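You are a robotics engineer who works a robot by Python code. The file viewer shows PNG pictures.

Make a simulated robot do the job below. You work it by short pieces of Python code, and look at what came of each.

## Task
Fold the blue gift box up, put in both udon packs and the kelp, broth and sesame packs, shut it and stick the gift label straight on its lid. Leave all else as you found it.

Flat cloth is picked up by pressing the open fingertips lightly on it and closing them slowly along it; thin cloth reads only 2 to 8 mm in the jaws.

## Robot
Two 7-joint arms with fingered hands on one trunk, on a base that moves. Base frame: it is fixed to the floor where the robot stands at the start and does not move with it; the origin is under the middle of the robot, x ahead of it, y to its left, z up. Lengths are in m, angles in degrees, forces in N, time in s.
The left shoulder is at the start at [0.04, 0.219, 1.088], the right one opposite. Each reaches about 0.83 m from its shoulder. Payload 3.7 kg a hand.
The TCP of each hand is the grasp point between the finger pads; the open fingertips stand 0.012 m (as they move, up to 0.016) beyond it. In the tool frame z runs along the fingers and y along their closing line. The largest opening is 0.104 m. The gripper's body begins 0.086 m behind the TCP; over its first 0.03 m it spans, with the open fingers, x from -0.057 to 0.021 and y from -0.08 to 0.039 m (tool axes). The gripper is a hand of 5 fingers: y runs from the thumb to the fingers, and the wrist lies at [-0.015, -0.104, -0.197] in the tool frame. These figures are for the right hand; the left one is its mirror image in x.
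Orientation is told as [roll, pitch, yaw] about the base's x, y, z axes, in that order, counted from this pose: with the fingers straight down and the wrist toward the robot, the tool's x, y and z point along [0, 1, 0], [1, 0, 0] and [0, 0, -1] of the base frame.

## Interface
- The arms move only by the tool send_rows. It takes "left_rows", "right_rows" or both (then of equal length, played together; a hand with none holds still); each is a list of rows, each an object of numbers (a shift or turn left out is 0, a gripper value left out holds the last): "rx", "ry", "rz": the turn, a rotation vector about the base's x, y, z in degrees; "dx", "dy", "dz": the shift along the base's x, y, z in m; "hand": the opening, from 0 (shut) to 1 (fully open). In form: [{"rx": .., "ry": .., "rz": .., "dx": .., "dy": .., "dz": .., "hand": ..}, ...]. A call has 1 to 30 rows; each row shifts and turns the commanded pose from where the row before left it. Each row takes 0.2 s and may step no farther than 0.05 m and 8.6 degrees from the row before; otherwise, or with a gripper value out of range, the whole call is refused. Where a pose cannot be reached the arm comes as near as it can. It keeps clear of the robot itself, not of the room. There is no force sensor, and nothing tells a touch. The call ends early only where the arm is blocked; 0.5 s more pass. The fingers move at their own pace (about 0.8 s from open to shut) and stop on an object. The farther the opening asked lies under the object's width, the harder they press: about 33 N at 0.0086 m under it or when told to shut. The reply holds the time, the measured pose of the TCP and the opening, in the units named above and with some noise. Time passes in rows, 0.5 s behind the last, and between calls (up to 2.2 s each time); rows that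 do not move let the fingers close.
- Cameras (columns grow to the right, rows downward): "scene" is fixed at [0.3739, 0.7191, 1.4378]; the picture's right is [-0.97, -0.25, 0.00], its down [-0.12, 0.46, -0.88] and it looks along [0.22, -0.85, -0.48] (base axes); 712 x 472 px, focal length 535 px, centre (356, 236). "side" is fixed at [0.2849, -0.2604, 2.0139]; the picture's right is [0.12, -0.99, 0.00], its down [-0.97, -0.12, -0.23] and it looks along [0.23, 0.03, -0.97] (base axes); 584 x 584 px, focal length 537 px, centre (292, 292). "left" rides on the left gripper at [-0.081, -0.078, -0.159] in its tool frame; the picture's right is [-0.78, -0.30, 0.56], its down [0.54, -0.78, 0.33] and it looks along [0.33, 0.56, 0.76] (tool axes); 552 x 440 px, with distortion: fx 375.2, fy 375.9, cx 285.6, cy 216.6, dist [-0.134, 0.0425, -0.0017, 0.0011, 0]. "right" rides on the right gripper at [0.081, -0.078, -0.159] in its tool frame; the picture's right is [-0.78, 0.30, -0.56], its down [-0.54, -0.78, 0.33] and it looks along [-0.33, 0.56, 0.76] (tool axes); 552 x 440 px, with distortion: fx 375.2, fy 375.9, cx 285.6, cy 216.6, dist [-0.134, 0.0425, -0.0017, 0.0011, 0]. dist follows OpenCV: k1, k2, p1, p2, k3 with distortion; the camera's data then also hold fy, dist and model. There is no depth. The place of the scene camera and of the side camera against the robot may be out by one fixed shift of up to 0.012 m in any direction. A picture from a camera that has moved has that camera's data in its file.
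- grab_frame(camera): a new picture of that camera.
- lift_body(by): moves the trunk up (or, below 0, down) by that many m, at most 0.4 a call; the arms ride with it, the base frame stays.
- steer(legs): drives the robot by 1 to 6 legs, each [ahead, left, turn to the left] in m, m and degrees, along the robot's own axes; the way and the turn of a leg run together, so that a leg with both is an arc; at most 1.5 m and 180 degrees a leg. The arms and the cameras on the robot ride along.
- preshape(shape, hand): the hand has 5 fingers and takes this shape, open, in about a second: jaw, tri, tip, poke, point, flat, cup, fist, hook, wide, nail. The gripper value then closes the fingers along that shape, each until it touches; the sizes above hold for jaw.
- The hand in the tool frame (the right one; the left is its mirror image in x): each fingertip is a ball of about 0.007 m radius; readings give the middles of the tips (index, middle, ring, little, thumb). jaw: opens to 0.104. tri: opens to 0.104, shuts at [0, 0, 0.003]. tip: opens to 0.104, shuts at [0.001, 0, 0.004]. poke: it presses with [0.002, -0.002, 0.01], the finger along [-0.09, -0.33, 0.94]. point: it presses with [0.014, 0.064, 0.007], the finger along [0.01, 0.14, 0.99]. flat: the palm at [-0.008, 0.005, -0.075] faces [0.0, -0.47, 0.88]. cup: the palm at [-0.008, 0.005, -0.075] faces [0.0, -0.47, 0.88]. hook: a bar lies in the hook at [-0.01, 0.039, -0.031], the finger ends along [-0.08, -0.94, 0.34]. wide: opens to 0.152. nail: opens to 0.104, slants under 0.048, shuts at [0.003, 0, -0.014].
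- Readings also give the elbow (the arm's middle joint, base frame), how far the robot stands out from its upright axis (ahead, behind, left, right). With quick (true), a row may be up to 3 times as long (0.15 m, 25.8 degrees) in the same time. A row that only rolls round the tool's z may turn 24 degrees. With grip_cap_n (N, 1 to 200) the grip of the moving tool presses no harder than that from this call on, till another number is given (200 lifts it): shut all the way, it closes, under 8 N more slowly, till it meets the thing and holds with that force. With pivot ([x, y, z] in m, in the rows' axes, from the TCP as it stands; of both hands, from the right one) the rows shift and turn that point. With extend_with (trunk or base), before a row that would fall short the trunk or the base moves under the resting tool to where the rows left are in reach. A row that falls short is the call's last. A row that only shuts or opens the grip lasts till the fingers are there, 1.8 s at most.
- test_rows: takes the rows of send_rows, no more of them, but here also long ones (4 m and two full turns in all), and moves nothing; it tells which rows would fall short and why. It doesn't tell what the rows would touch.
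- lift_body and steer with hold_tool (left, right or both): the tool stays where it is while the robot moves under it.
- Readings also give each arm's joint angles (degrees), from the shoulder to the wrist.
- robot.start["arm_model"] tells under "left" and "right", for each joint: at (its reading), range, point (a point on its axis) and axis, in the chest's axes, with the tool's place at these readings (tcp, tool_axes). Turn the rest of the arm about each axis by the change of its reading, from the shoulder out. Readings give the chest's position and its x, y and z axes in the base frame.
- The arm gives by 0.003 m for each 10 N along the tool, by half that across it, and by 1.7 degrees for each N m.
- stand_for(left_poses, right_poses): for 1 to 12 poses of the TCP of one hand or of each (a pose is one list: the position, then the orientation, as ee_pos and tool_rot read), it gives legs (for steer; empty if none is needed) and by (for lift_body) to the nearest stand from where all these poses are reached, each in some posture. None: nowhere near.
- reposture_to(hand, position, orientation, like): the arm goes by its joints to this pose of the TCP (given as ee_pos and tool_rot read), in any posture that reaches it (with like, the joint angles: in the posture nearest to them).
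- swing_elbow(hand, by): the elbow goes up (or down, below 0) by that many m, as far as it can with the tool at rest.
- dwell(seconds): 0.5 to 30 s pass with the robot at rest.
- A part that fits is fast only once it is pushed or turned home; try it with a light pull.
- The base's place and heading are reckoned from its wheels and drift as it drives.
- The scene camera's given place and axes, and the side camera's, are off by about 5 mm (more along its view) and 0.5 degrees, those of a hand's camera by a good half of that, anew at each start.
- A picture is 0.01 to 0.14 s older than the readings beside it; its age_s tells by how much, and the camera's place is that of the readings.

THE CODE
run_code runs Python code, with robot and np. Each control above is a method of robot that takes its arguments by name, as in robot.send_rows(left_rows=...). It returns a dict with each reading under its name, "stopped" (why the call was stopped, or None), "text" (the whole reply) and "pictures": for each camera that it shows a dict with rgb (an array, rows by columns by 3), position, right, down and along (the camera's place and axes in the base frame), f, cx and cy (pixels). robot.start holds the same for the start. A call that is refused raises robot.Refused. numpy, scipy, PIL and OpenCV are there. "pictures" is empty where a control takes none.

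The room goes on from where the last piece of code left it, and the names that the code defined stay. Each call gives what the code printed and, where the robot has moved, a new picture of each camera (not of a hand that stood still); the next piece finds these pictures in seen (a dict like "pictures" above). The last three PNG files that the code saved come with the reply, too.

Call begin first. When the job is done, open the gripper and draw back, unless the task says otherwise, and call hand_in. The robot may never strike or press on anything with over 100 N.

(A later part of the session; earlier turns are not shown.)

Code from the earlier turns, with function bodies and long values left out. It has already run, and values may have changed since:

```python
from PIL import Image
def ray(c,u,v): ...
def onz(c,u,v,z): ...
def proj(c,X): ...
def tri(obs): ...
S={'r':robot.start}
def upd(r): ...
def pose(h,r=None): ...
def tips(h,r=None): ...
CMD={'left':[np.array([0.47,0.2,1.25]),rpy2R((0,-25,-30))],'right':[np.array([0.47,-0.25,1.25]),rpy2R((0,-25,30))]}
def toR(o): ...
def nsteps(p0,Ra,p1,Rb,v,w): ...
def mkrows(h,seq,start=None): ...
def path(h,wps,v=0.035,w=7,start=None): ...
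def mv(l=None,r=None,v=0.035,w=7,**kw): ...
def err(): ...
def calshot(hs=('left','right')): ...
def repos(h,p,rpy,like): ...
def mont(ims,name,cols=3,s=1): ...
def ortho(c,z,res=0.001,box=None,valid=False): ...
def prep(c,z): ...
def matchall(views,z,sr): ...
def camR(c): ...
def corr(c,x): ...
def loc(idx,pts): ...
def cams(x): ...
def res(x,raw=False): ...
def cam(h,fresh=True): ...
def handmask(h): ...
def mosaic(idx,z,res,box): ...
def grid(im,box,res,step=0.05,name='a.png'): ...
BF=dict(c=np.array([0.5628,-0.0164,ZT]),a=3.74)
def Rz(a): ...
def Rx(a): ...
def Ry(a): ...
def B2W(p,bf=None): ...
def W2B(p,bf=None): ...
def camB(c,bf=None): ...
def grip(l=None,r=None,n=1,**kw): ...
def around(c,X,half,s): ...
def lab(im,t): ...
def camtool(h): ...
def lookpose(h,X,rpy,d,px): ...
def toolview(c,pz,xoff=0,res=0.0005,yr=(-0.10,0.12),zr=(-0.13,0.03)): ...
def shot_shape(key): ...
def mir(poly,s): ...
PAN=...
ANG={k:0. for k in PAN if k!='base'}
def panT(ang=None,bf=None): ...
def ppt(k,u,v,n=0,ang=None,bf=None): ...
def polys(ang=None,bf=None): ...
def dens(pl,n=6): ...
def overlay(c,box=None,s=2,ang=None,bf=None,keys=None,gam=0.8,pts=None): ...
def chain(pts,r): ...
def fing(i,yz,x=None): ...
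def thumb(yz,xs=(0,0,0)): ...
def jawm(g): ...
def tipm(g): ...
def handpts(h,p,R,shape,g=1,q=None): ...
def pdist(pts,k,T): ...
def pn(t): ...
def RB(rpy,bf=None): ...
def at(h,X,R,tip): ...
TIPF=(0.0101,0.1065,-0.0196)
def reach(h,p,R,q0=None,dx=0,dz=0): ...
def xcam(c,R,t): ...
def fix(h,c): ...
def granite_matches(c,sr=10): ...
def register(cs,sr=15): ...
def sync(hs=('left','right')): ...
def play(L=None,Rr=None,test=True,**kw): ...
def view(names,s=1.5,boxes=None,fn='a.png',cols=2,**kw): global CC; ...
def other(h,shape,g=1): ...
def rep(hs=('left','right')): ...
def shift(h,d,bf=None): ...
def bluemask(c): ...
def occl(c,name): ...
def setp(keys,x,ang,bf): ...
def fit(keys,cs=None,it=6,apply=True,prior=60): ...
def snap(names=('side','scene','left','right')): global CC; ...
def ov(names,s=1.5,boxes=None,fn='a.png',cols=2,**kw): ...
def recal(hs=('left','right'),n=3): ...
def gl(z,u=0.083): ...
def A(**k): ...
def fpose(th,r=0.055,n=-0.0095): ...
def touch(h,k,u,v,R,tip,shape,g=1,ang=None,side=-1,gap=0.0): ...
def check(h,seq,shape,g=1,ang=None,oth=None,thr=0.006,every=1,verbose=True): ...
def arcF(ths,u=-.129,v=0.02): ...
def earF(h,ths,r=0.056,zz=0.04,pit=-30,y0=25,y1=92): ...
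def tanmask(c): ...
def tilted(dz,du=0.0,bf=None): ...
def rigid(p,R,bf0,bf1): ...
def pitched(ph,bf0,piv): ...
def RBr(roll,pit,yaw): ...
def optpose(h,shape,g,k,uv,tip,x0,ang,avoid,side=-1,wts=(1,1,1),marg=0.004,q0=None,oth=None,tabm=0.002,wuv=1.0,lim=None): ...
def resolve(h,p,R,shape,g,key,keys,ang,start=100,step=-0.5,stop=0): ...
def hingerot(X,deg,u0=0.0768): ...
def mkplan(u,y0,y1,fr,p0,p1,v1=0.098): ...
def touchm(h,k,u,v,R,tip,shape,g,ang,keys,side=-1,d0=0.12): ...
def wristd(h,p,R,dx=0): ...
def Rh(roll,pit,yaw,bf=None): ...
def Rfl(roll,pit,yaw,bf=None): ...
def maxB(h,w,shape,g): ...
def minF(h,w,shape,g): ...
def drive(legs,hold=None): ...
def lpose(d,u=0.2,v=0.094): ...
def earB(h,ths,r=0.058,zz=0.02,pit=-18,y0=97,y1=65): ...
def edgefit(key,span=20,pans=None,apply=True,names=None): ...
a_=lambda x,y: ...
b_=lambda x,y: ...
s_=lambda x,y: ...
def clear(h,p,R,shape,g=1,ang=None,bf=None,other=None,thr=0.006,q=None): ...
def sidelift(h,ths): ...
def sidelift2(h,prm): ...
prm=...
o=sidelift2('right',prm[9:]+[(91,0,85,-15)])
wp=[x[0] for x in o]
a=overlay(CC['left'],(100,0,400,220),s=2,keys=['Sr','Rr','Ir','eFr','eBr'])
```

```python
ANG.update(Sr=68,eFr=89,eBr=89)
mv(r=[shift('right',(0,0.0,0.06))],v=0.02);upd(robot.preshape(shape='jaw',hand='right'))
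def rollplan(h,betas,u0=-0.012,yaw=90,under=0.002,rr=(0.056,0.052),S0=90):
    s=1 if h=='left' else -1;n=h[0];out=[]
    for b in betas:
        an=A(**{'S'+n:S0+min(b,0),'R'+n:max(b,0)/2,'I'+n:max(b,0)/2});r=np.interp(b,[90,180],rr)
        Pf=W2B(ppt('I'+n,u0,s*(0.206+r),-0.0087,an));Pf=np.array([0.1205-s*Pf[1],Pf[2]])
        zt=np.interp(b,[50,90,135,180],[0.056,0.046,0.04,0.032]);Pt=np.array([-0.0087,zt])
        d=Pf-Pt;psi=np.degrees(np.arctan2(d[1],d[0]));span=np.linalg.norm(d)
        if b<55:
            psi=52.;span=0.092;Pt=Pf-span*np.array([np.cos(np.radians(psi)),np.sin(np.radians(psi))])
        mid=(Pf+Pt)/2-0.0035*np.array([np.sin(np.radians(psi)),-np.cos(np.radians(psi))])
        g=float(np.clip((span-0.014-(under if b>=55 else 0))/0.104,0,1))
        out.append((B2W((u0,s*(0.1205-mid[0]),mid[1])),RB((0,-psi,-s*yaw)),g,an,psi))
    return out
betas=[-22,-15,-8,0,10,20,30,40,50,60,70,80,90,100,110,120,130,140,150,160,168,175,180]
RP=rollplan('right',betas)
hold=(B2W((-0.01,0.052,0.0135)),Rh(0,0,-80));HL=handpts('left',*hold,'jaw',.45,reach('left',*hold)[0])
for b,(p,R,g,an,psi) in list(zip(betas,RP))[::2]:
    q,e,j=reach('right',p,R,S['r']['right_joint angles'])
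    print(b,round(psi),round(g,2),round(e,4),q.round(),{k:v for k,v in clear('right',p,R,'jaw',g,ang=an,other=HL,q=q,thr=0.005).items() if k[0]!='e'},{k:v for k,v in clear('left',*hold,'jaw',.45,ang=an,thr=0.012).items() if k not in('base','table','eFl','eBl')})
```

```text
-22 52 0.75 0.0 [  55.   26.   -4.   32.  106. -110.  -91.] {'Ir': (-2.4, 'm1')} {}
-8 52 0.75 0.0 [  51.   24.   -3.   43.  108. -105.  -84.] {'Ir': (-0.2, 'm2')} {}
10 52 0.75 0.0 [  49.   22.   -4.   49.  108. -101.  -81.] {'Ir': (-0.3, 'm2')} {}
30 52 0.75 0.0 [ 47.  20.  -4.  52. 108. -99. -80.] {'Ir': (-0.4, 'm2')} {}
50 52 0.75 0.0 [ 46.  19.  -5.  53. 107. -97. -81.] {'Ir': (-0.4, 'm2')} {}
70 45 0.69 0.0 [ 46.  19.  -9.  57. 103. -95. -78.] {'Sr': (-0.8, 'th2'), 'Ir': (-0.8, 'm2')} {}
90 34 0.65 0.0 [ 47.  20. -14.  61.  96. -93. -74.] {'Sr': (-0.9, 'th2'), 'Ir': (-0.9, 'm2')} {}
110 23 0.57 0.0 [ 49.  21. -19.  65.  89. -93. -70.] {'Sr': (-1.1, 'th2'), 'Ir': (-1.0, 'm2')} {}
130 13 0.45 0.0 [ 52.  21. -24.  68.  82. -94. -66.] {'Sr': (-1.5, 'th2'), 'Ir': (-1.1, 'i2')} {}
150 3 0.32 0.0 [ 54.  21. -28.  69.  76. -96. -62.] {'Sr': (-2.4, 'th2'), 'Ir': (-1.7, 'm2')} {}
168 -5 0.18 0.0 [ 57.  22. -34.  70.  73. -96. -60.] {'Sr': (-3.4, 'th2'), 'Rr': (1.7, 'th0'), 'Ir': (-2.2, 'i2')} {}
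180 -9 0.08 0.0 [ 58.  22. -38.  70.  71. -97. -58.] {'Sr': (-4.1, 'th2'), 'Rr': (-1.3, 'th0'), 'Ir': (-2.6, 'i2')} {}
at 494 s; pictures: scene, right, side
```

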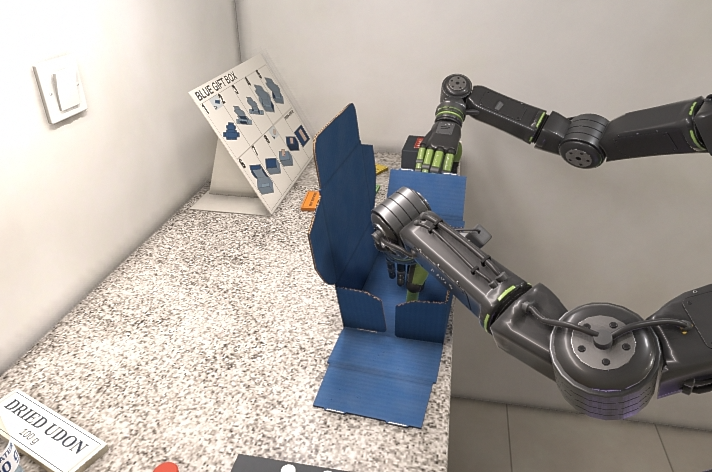

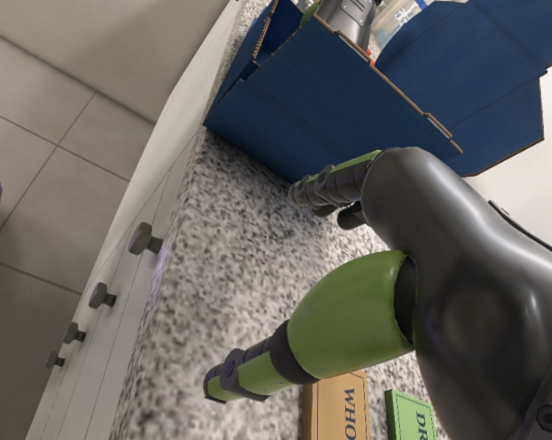

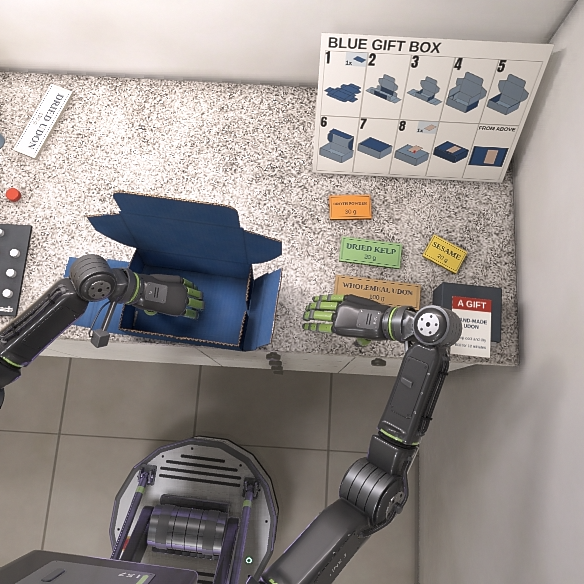

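```python
def rollplan(h,betas,u0=-0.012,yaw=89,under=0.002,rr=(0.056,0.050),S0=90):
    s=1 if h=='left' else -1;n=h[0];out=[]
    for b in betas:
        an=A(**{'S'+n:S0+min(b,0),'R'+n:max(b,0)/2,'I'+n:max(b,0)/2});r=np.interp(b,[90,180],rr)
        Pf=W2B(ppt('I'+n,u0,s*(0.206+r),-0.0087,an));Pf=np.array([0.1205-s*Pf[1],Pf[2]])
        zt=np.interp(b,[50,90,135,160,180],[0.056,0.046,0.04,0.034,0.03]);Pt=np.array([-0.0087,zt])
        d=Pf-Pt;psi=np.degrees(np.arctan2(d[1],d[0]));span=np.linalg.norm(d)
        if b<55:
            psi=np.interp(b,[-20,20],[45,51]);span=0.092;Pt=Pf-span*np.array([np.cos(np.radians(psi)),np.sin(np.radians(psi))])
        mid=(Pf+Pt)/2-0.0035*np.array([np.sin(np.radians(psi)),-np.cos(np.radians(psi))])
        g=float(np.clip((span-0.014-(under if b>=55 else 0))/0.104,0,1))
        out.append((B2W((u0,s*(0.1205-mid[0]),mid[1])),RB((0,-psi,-s*yaw)),g,an,psi))
    return out
GL={'left':None,'right':None}
def rollrows(h,RP,g0):
    seq=[];st=CMD[h];g=g0
    for p,R,gg,an,psi in RP:
        s=path(h,[(p,R)],v=0.008,w=4,start=st);st=(p,R)
        if abs(gg-g)>=0.032: g=gg
        seq+=[(a,b,None) for a,b,_ in s[:-1]]+[(p,R,g)]
    return seq,g
mv(l=shift('left',(0,0,0.017)),v=0.006)
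mv(l=(hold[0]+[0,0,0.007],hold[1],0.45),v=0.01);mv(l=(hold[0]+[0,0,-0.010],None),v=0.005);rep(['left'])
snap();fit(['x','y','a'])
RP=rollplan('right',betas)
pre=(RP[0][0]+Rz(BF['a'])@[0,-0.02,0],RP[0][1],0.75)
seq=path('right',[pre],v=0.015);check('right',seq,'jaw',0.75,thr=0.008)
play(Rr=seq,grip_cap_n=200)
seq,g=rollrows('right',RP[:13],0.75);play(Rr=seq);rep()
ANG.update(RP[12][3]);snap();fit(['x','y','a','B'])
ov(['left','right'],s=1.3,keys=['Sr','Rr','Ir'],pts=tips('right'))
```

```text
left err [-0.4 -0.7 11.4] tipz [10.1 10.9 15.2 27.2 11.4] w 0.0478
fit {'x': -0.4, 'y': 0.5, 'a': -0.3} med px 0.73 | box in counter frame [-77.5  -8.9   0. ] -4.49
right n 5 ik err 0.0 q end [  56.   30.   -6.   36.  104. -109.  -88.] {}
   left err [-0.5 -0.4 11.6] tipz [11.5 11.  15.5 27.4 12. ] w 0.0466
   right err [-1.2 -0.5  1. ] tipz [ 93.2  94.2  98.3 109.2  47.9] w 0.069
fit {'x': 0.2, 'y': -1.0, 'a': 0.1, 'B': 82.7} med px 0.65 | box in counter frame [-77.4  -9.9   0. ] -4.4
at 506 s; pictures: scene, right, left, side, a.png
```

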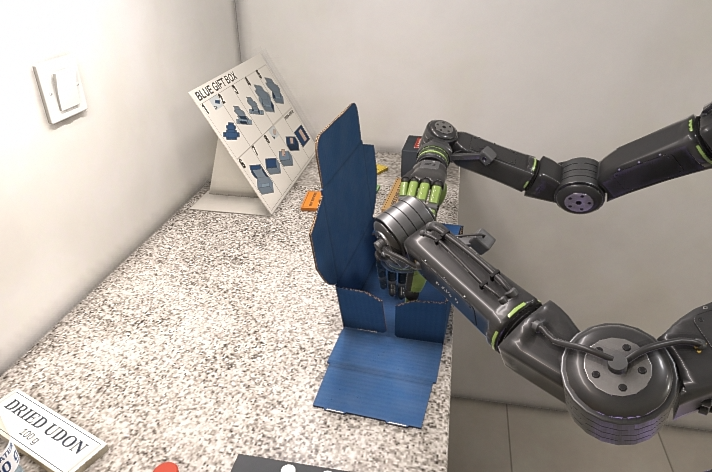

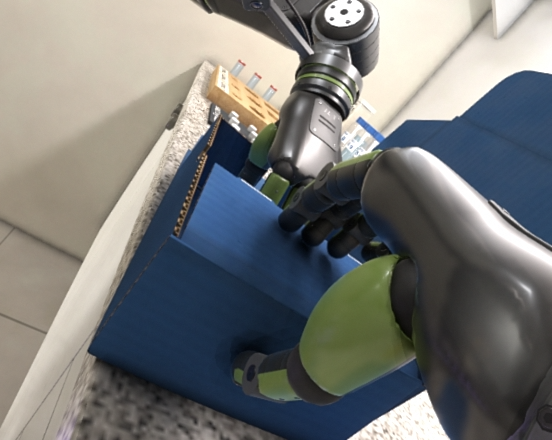

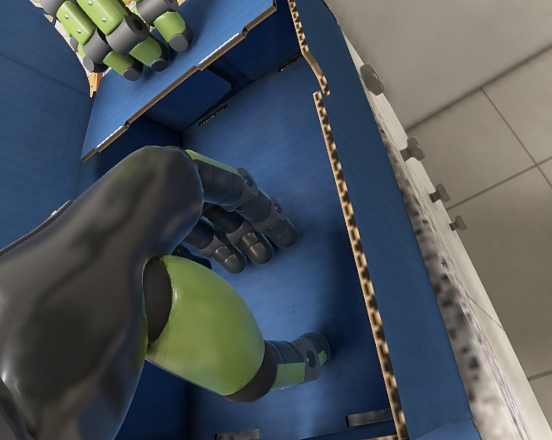

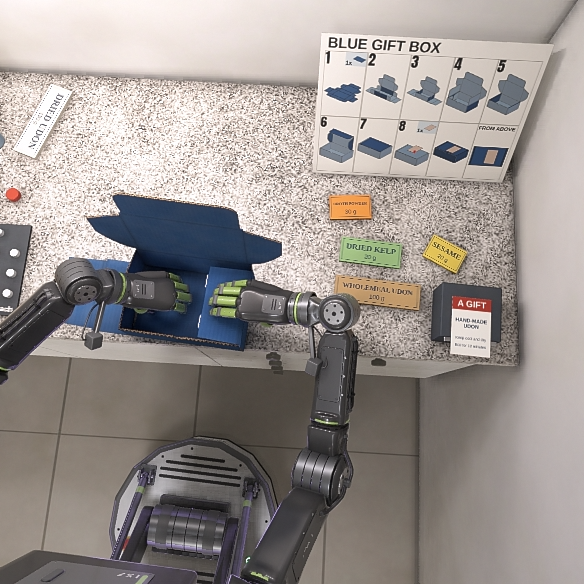

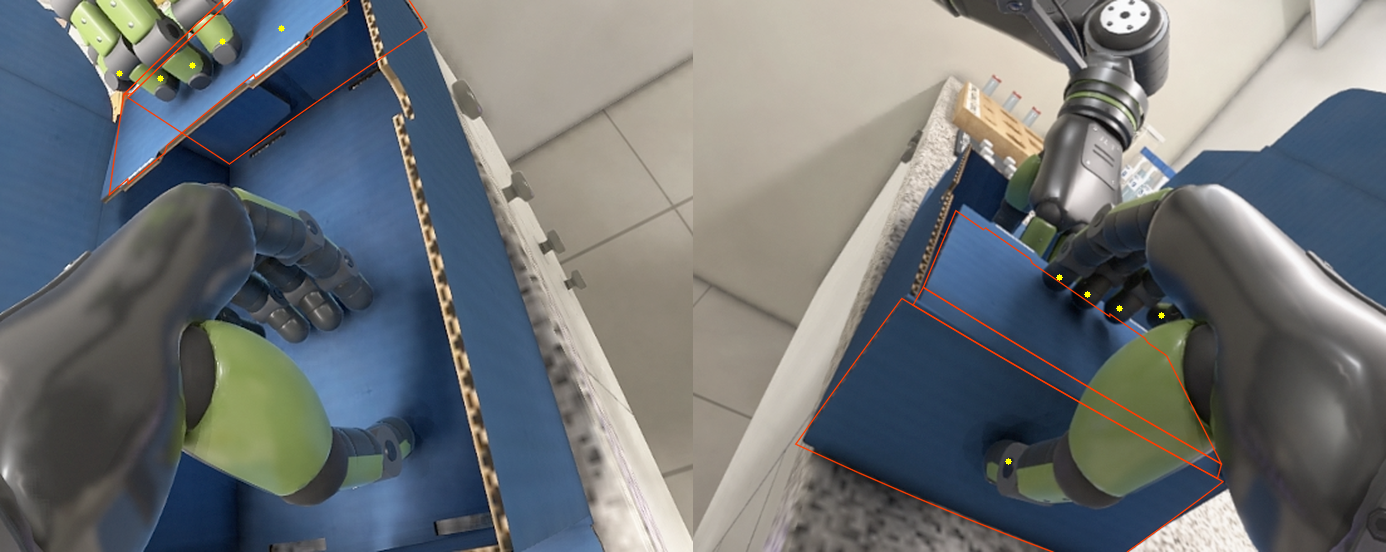

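```python
import inspect
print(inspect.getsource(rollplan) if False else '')
print(len(RP), g)
print(betas)
seq,g=rollrows('right',RP[13:17],g)
play(Rr=seq)
rep(['left','right'])
print(g)
```

```text
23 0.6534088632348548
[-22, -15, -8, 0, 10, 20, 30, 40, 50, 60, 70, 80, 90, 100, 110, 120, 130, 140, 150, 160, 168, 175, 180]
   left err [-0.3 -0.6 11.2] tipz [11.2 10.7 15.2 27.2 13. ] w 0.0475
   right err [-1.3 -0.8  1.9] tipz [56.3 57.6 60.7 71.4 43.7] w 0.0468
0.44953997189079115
at 508 s; pictures: scene, right, side
```

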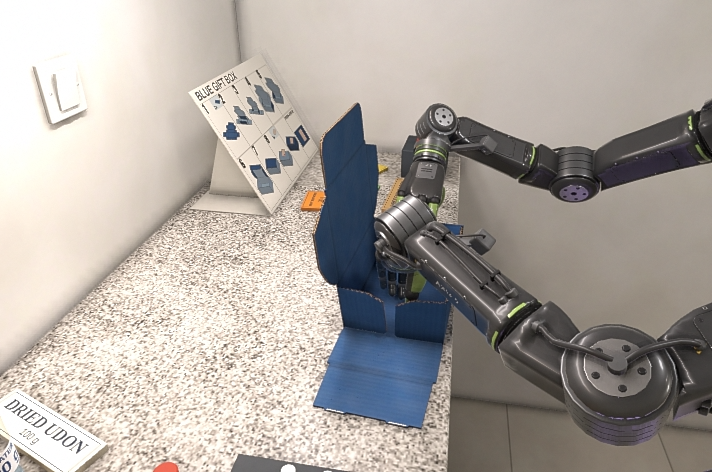

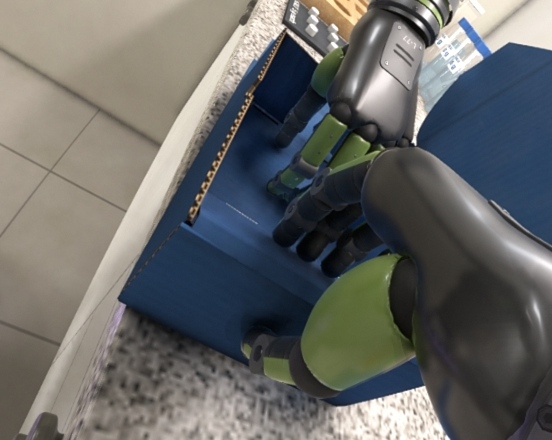

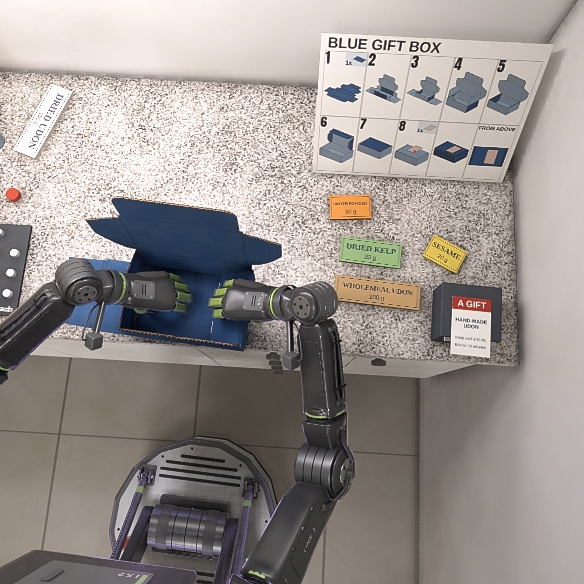

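```python
from PIL import Image
c=robot.grab_frame(camera='right')['pictures']['right']['rgb']
c2=robot.grab_frame(camera='left')['pictures']['left']['rgb']
def gam(a,g=0.6): return (255*(a/255.)**g).astype(np.uint8)
Image.fromarray(gam(c)).resize((1104,880),Image.LANCZOS).save('a.png')
Image.fromarray(gam(c2)).resize((1104,880),Image.LANCZOS).save('b.png')
print(ANG)
for i in range(15,23): print(betas[i], RP[i])
```

```text
{'F': 90.5, 'B': np.float64(82.68187326153163), 'L': 0.5, 'T': 0.0, 'eFl': 89.5, 'eBl': 84, 'Sl': 0.0, 'Rl': 0.0, 'Il': 0.0, 'Dl': 1, 'eFr': 89, 'eBr': 89, 'Sr': 90, 'Rr': 45.0, 'Ir': 45.0, 'Dr': 0}
120 (array([ 0.4672, -0.1257,  0.9658]), array([[-0.9998,  0.0207,  0.0069],
       [ 0.0218,  0.9482,  0.3171],
       [-0.    ,  0.3171, -0.9484]]), 0.509679156419299, {'F': 90.5, 'B': np.float64(82.07355554343248), 'L': 0.5, 'T': 0.0, 'eFl': 89.5, 'eBl': 84, 'Sl': 0.0, 'Rl': 0.0, 'Il': 0.0, 'Dl': 1, 'eFr': 89, 'eBr': 89, 'Sr': 90, 'Rr': 60.0, 'Ir': 60.0, 'Dr': 0}, np.float64(18.48975236697764))
130 (array([ 0.4672, -0.1276,  0.9609]), array([[-0.9998,  0.0212,  0.0051],
       [ 0.0218,  0.9725,  0.232 ],
       [ 0.    ,  0.2321, -0.9727]]), 0.44953997189079115, {'F': 90.5, 'B': np.float64(82.07355554343248), 'L': 0.5, 'T': 0.0, 'eFl': 89.5, 'eBl': 84, 'Sl': 0.0, 'Rl': 0.0, 'Il': 0.0, 'Dl': 1, 'eFr': 89, 'eBr': 89, 'Sr': 90, 'Rr': 65.0, 'Ir': 65.0, 'Dr': 0}, np.float64(13.41900930412791))
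140 (array([ 0.4671, -0.1302,  0.9561]), array([[-0.9998,  0.0216,  0.0034],
       [ 0.0218,  0.9874,  0.1565],
       [ 0.    ,  0.1566, -0.9877]]), 0.38477791626002883, {'F': 90.5, 'B': np.float64(82.07355554343248), 'L': 0.5, 'T': 0.0, 'eFl': 89.5, 'eBl': 84, 'Sl': 0.0, 'Rl': 0.0, 'Il': 0.0, 'Dl': 1, 'eFr': 89, 'eBr': 89, 'Sr': 90, 'Rr': 70.0, 'Ir': 70.0, 'Dr': 0}, np.float64(9.007664924491852))
150 (array([ 0.4671, -0.1333,  0.9517]), array([[-0.9998,  0.0217,  0.0021],
       [ 0.0218,  0.9951,  0.0964],
       [ 0.    ,  0.0964, -0.9953]]), 0.3148075213084824, {'F': 90.5, 'B': np.float64(82.07355554343248), 'L': 0.5, 'T': 0.0, 'eFl': 89.5, 'eBl': 84, 'Sl': 0.0, 'Rl': 0.0, 'Il': 0.0, 'Dl': 1, 'eFr': 89, 'eBr': 89, 'Sr': 90, 'Rr': 75.0, 'Ir': 75.0, 'Dr': 0}, np.float64(5.532457103256569))
160 (array([ 0.4671, -0.137 ,  0.948 ]), array([[-0.9998,  0.0218,  0.0011],
       [ 0.0218,  0.9986,  0.0481],
       [ 0.    ,  0.0481, -0.9988]]), 0.23923986771412858, {'F': 90.5, 'B': np.float64(82.07355554343248), 'L': 0.5, 'T': 0.0, 'eFl': 89.5, 'eBl': 84, 'Sl': 0.0, 'Rl': 0.0, 'Il': 0.0, 'Dl': 1, 'eFr': 89, 'eBr': 89, 'Sr': 90, 'Rr': 80.0, 'Ir': 80.0, 'Dr': 0}, np.float64(2.757496423797975))
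168 (array([ 0.4671, -0.1402,  0.9456]), array([[-0.9998,  0.0218,  0.0003],
       [ 0.0218,  0.9997,  0.0146],
       [ 0.    ,  0.0146, -0.9999]]), 0.17538286027034805, {'F': 90.5, 'B': np.float64(82.07355554343248), 'L': 0.5, 'T': 0.0, 'eFl': 89.5, 'eBl': 84, 'Sl': 0.0, 'Rl': 0.0, 'Il': 0.0, 'Dl': 1, 'eFr': 89, 'eBr': 89, 'Sr': 90, 'Rr': 84.0, 'Ir': 84.0, 'Dr': 0}, np.float64(0.8339830085331028))
175 (array([ 0.4671, -0.1431,  0.944 ]), array([[-0.9998,  0.0218, -0.    ],
       [ 0.0218,  0.9998, -0.    ],
       [ 0.    , -0.    , -1.    ]]), 0.11776486889729457, {'F': 90.5, 'B': np.float64(82.07355554343248), 'L': 0.5, 'T': 0.0, 'eFl': 89.5, 'eBl': 84, 'Sl': 0.0, 'Rl': 0.0, 'Il': 0.0, 'Dl': 1, 'eFr': 89, 'eBr': 89, 'Sr': 90, 'Rr': 87.5, 'Ir': 87.5, 'Dr': 0}, np.float64(-3.818192136431322e-05))
180 (array([ 0.4671, -0.1453,  0.943 ]), array([[-0.9998,  0.0218,  0.0001],
       [ 0.0218,  0.9998,  0.0042],
       [ 0.    ,  0.0042, -1.    ]]), 0.07596355003947401, {'F': 90.5, 'B': np.float64(82.07355554343248), 'L': 0.5, 'T': 0.0, 'eFl': 89.5, 'eBl': 84, 'Sl': 0.0, 'Rl': 0.0, 'Il': 0.0, 'Dl': 1, 'eFr': 89, 'eBr': 89, 'Sr': 90, 'Rr': 90.0, 'Ir': 90.0, 'Dr': 0}, np.float64(0.23972989608089257))
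at 508 s; pictures: a.png, b.png
```

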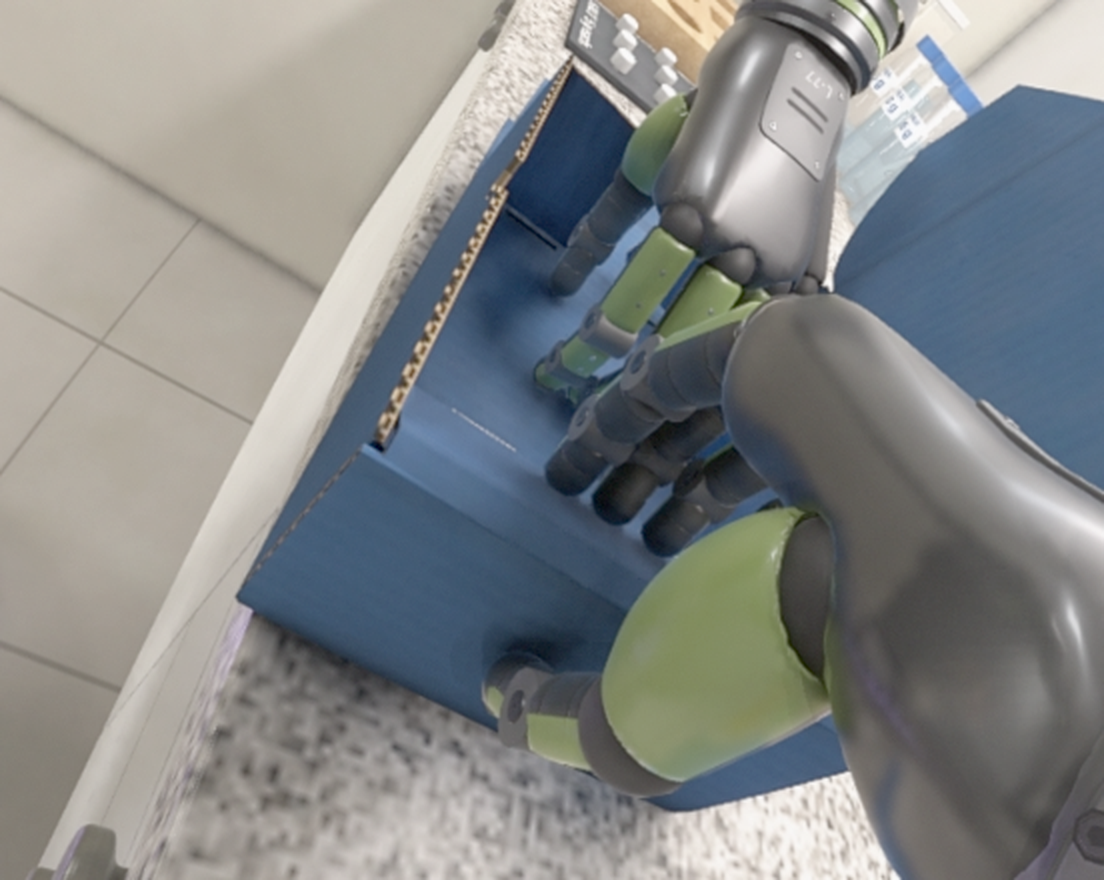

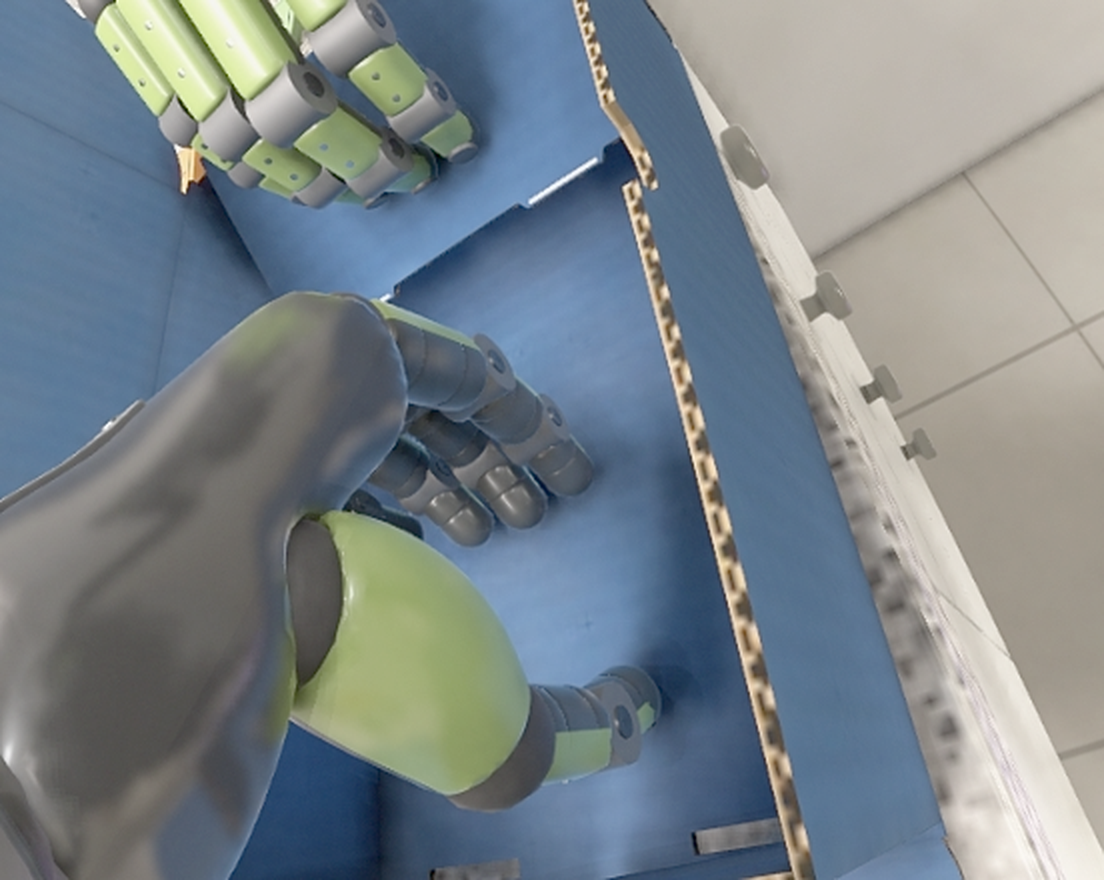

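```python
seq,g=rollrows('right',RP[17:21],g)
play(Rr=seq)
rep(['left','right'])
def look2(g_=0.6):
    c=robot.grab_frame(camera='right')['pictures']['right']['rgb']
    c2=robot.grab_frame(camera='left')['pictures']['left']['rgb']
    Image.fromarray(gam(c,g_)).resize((1104,880),Image.LANCZOS).save('a.png')
    Image.fromarray(gam(c2,g_)).resize((1104,880),Image.LANCZOS).save('b.png')
look2()
```

```text
left err [-0.6  1.  11.9] tipz [10.9 11.8 15.8 27.9 12.4] w 0.0465
   right err [-1.6  3.6  4.9] tipz [37.4 38.6 42.  53.1 37.9] w 0.0365
at 509 s; pictures: scene, right, side, a.png, b.png
```

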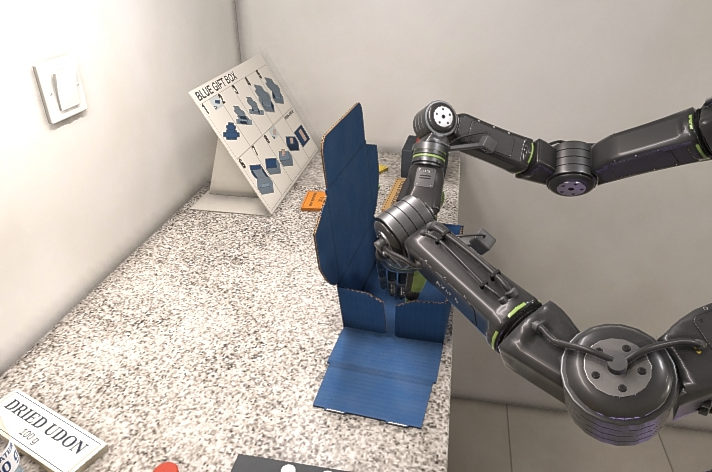

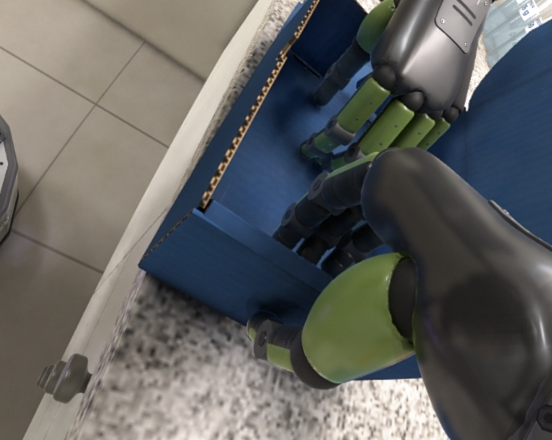

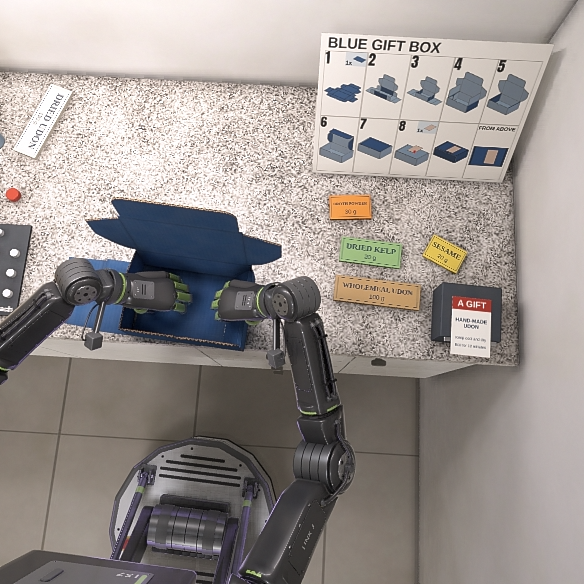

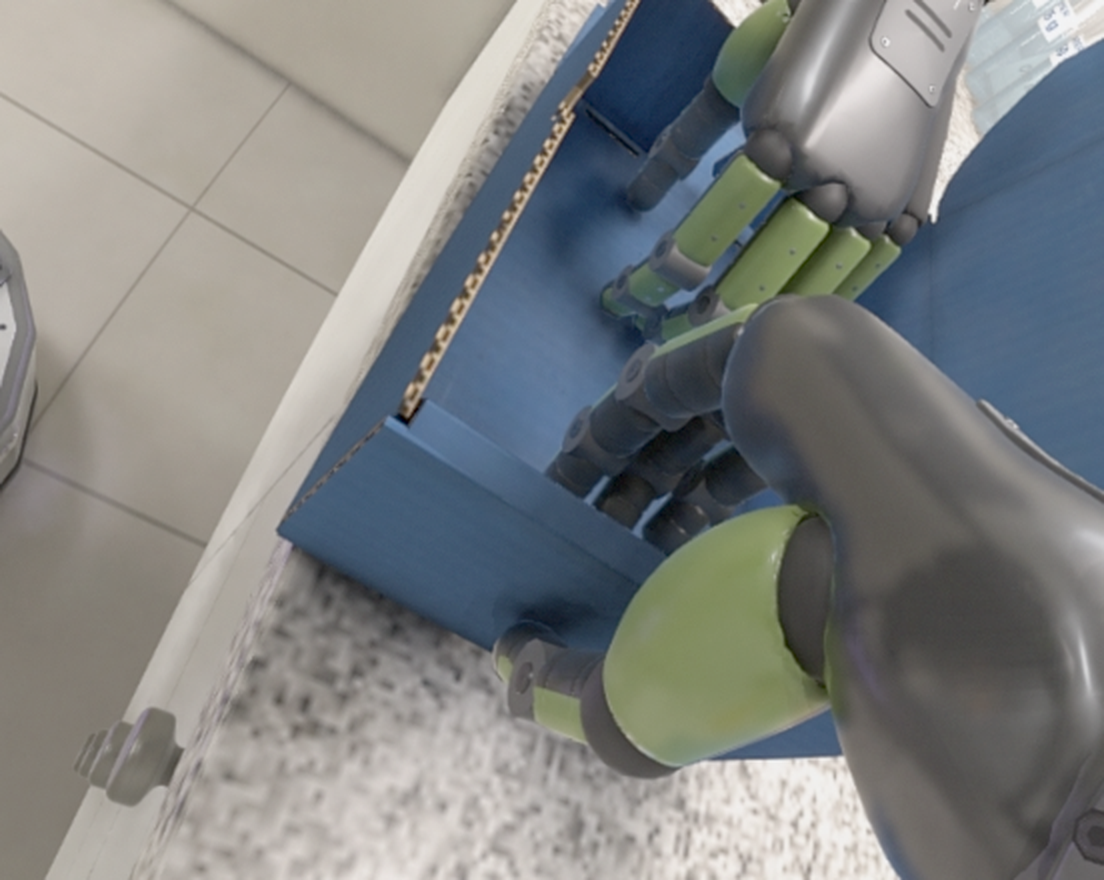

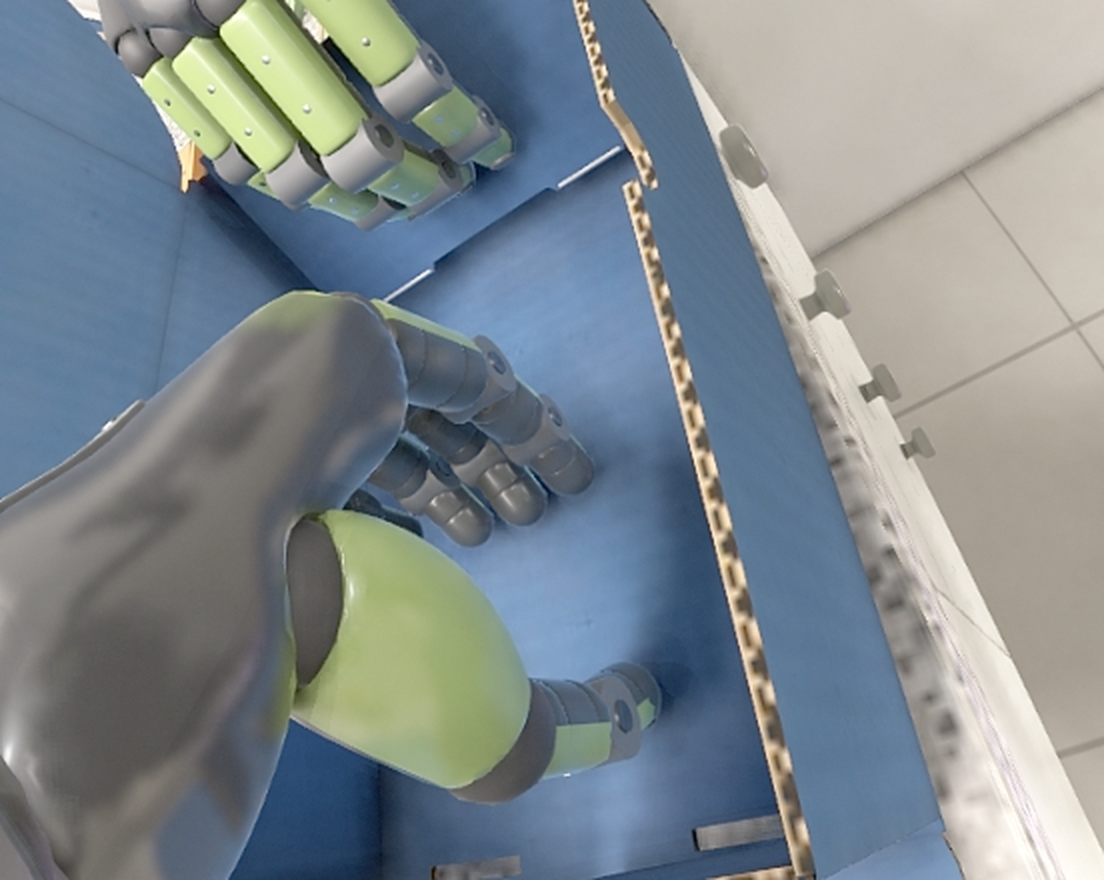

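```python
r=robot.dwell(seconds=2); upd(r); rep(['left','right'])
print(tips('right'))
print([W2B(t).round(4) for t in tips('right')])
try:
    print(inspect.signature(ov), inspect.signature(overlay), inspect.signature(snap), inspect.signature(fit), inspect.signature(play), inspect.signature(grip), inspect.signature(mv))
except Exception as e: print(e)
snap()
ANG.update(Rr=72,Ir=72)
ov(['left','right'],2)
```

```text
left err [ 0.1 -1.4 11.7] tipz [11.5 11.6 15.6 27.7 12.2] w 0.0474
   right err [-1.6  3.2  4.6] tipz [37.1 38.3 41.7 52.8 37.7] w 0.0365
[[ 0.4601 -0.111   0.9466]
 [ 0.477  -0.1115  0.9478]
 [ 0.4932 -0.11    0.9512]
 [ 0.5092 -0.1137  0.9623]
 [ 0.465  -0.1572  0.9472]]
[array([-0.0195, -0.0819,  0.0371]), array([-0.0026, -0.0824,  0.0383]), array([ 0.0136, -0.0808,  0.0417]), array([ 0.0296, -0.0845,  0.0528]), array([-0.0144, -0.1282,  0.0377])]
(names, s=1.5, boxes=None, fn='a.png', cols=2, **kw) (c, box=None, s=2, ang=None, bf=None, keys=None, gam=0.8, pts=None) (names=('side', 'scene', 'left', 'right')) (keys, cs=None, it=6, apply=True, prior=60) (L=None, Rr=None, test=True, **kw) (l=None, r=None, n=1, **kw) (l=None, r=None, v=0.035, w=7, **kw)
at 511 s; pictures: scene, side
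```

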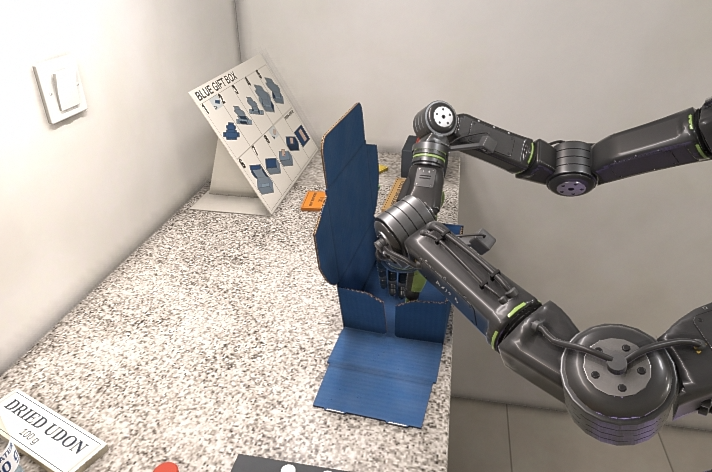

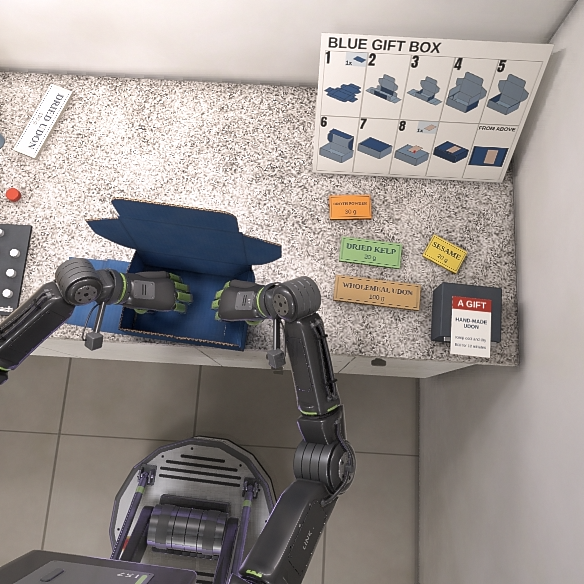

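```python
import os
print(os.getcwd(), [ (f,os.path.getmtime(f)) for f in os.listdir('.') if f.endswith('.png')][:10])
snap()
x=ov(['left','right'],2,fn='c.png')
print(type(x))
```

```text
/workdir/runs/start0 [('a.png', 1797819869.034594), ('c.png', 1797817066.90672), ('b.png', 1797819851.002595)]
<class 'NoneType'>
at 511 s; pictures: none, as the robot has not moved
```

View /workdir/runs/start0/c.png

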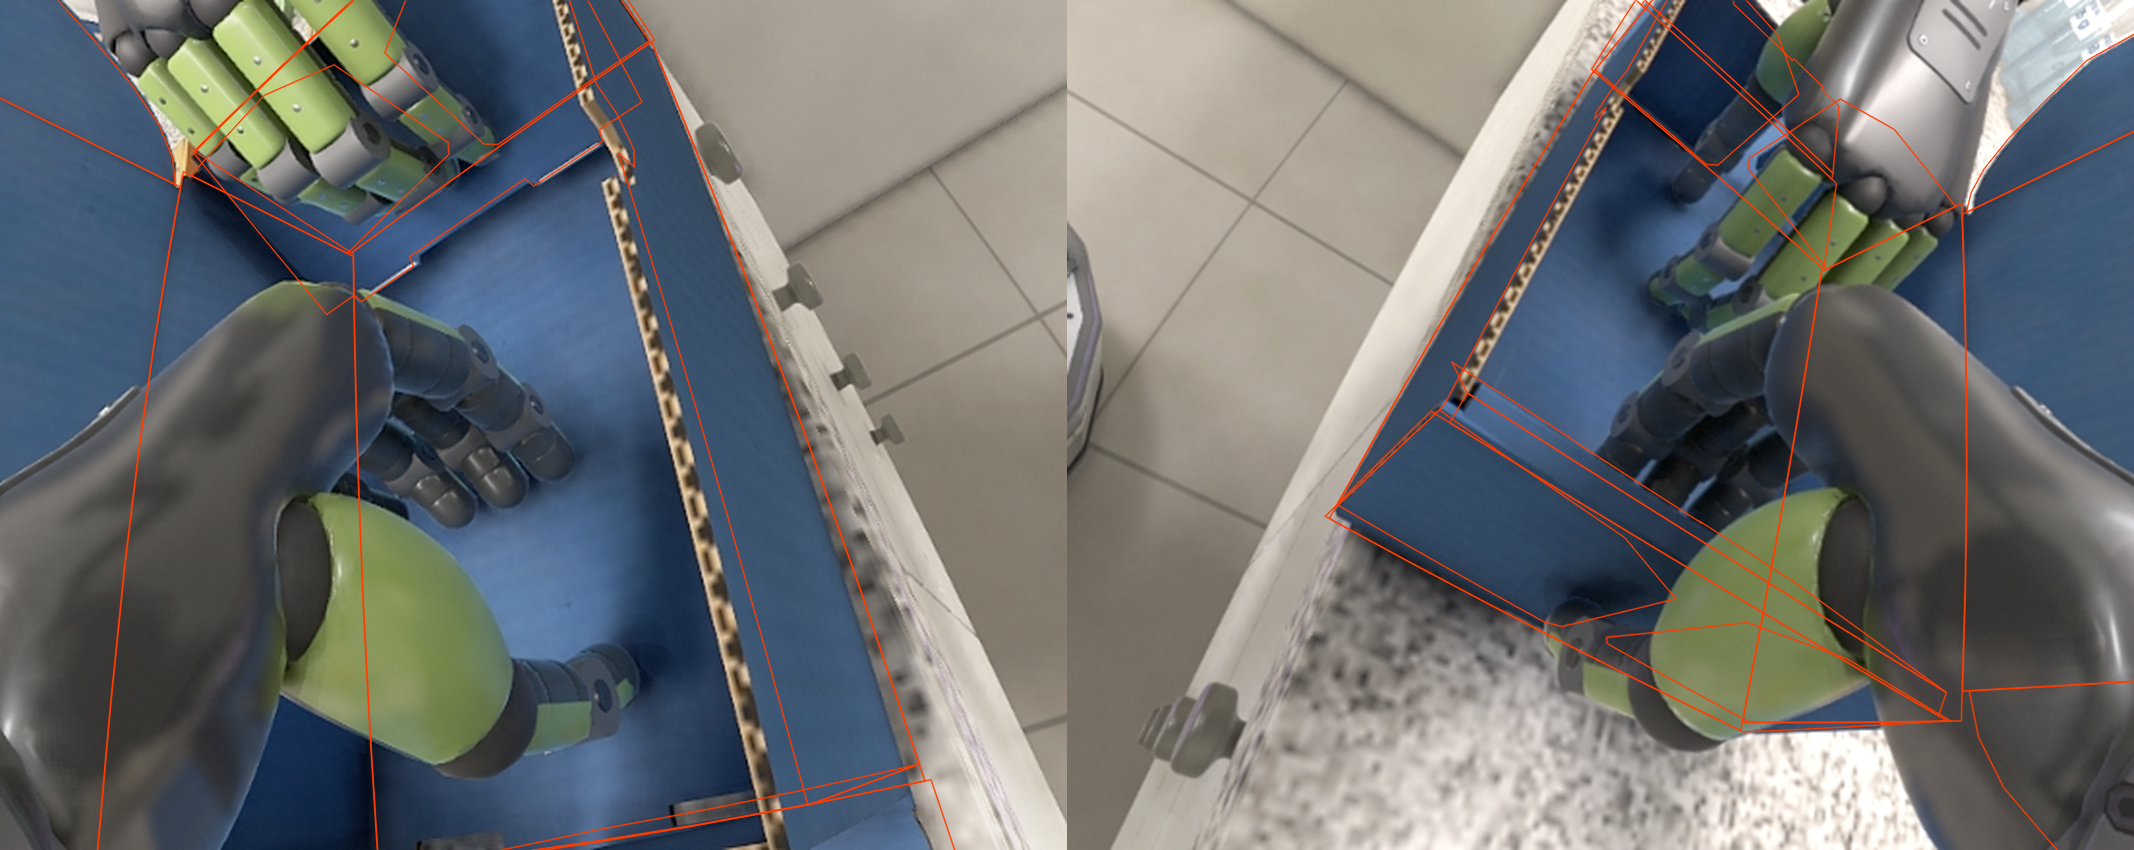

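```python
cl=CC[0] if not isinstance(CC,dict) else CC['left']
print(type(CC), list(CC.keys()) if isinstance(CC,dict) else len(CC))
cl=cam('left'); cr=cam('right')
a=Image.fromarray(gam(cl['rgb'],0.6)).crop((150,20,350,180)).resize((1000,800),Image.BICUBIC); a.save('a.png')
b=Image.fromarray(gam(cr['rgb'],0.55)).crop((130,150,330,310)).resize((1000,800),Image.BICUBIC); b.save('b.png')
print(W2B(cl['position']),W2B(cr['position']))
print(PAN['Ir'],PAN['Rr'],PAN['Sr'],PAN['eFr'],PAN['eBr'])
```

```text
<class 'dict'> ['side', 'scene', 'left', 'right']
[-0.1034  0.1133  0.1672] [-0.0955 -0.1861  0.1963]
{'par': 'Rr', 'p': (0, -0.206), 'ax': (-1, 0, 0), 'poly': [(-0.074, -0.206), (0.074, -0.206), (0.0705, -0.2815), (0.055, -0.2815), (0.054, -0.285), (0.027, -0.285), (0.026, -0.2815), (-0.026, -0.2815), (-0.027, -0.285), (-0.054, -0.285), (-0.055, -0.2815), (-0.0705, -0.2815)]} {'par': 'Sr', 'p': (0, -0.1995), 'ax': (-1, 0, 0), 'poly': [(-0.074, -0.1995), (0.074, -0.1995), (0.074, -0.206), (-0.074, -0.206)]} {'par': 'base', 'p': (0, -0.1205), 'ax': (-1, 0, 0), 'poly': [(-0.078, -0.1205), (0.078, -0.1205), (0.078, -0.1995), (-0.078, -0.1995)]} {'par': 'F', 'p': (0, -0.1172), 'ax': (-1, 0, 0), 'poly': [(-0.08, -0.1172), (-0.08, -0.186), (-0.084, -0.19), (-0.137, -0.19), (-0.149, -0.165), (-0.152, -0.1172)]} {'par': 'B', 'p': (0, -0.1175), 'ax': (-1, 0, 0), 'poly': [(0.08, -0.1175), (0.08, -0.186), (0.084, -0.19), (0.136, -0.19), (0.148, -0.165), (0.152, -0.1175)]}
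at 511 s; pictures: a.png, b.png
```

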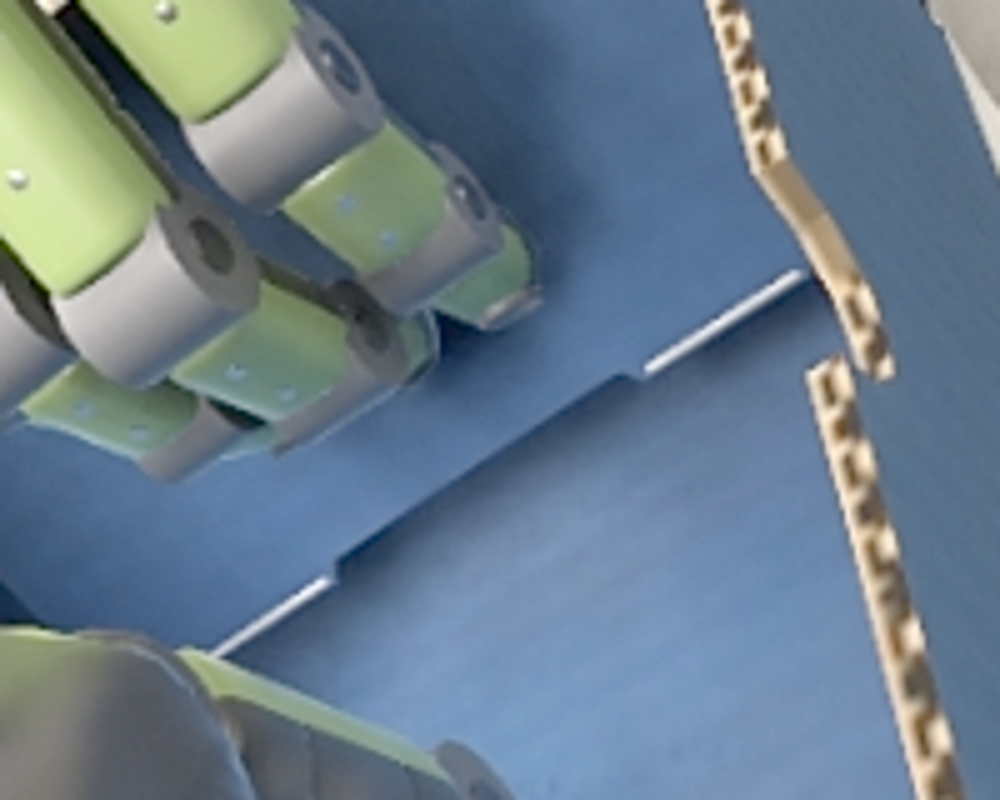

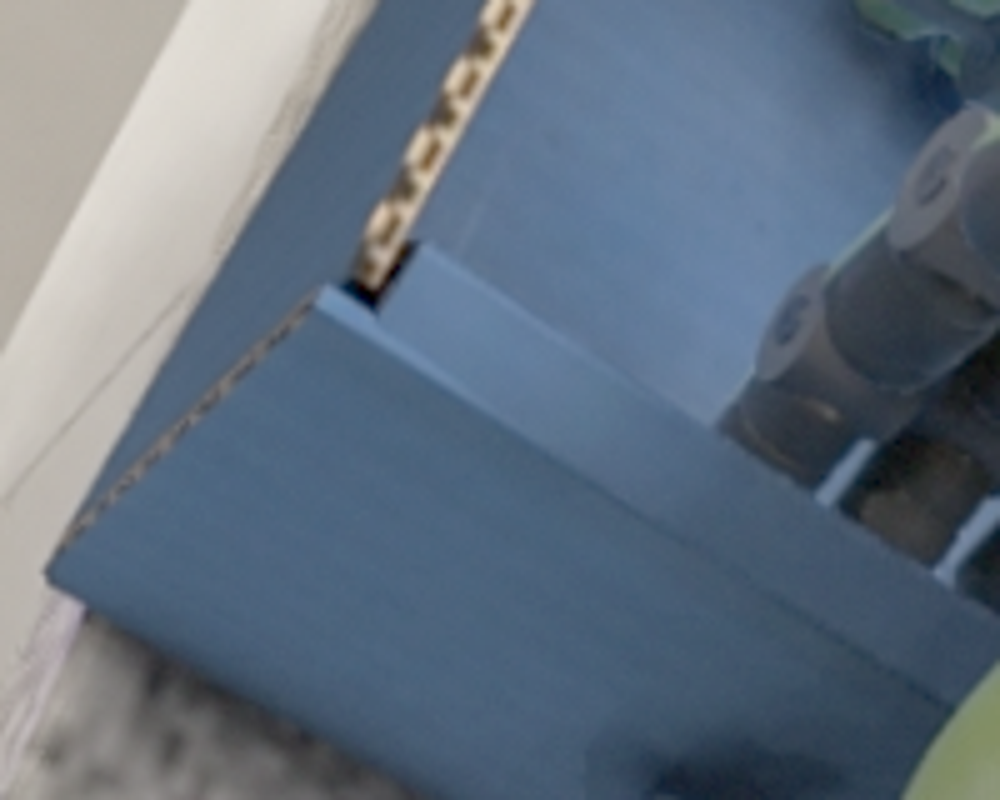

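```python
def rayB(c,px):
    o=W2B(c['position']); 
    d=ray(c,*px) if True else None
    return o,d
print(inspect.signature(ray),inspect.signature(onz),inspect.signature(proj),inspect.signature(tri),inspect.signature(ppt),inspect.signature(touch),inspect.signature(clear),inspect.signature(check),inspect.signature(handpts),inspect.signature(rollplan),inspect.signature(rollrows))
```

```text
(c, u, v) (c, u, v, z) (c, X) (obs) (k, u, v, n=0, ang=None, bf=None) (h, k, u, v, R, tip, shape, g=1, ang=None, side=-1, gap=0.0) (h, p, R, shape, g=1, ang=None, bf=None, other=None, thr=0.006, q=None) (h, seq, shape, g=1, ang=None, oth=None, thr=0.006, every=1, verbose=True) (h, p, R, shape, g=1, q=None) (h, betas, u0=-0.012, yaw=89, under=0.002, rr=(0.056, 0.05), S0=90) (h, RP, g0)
at 511 s; pictures: none, as the robot has not moved
```

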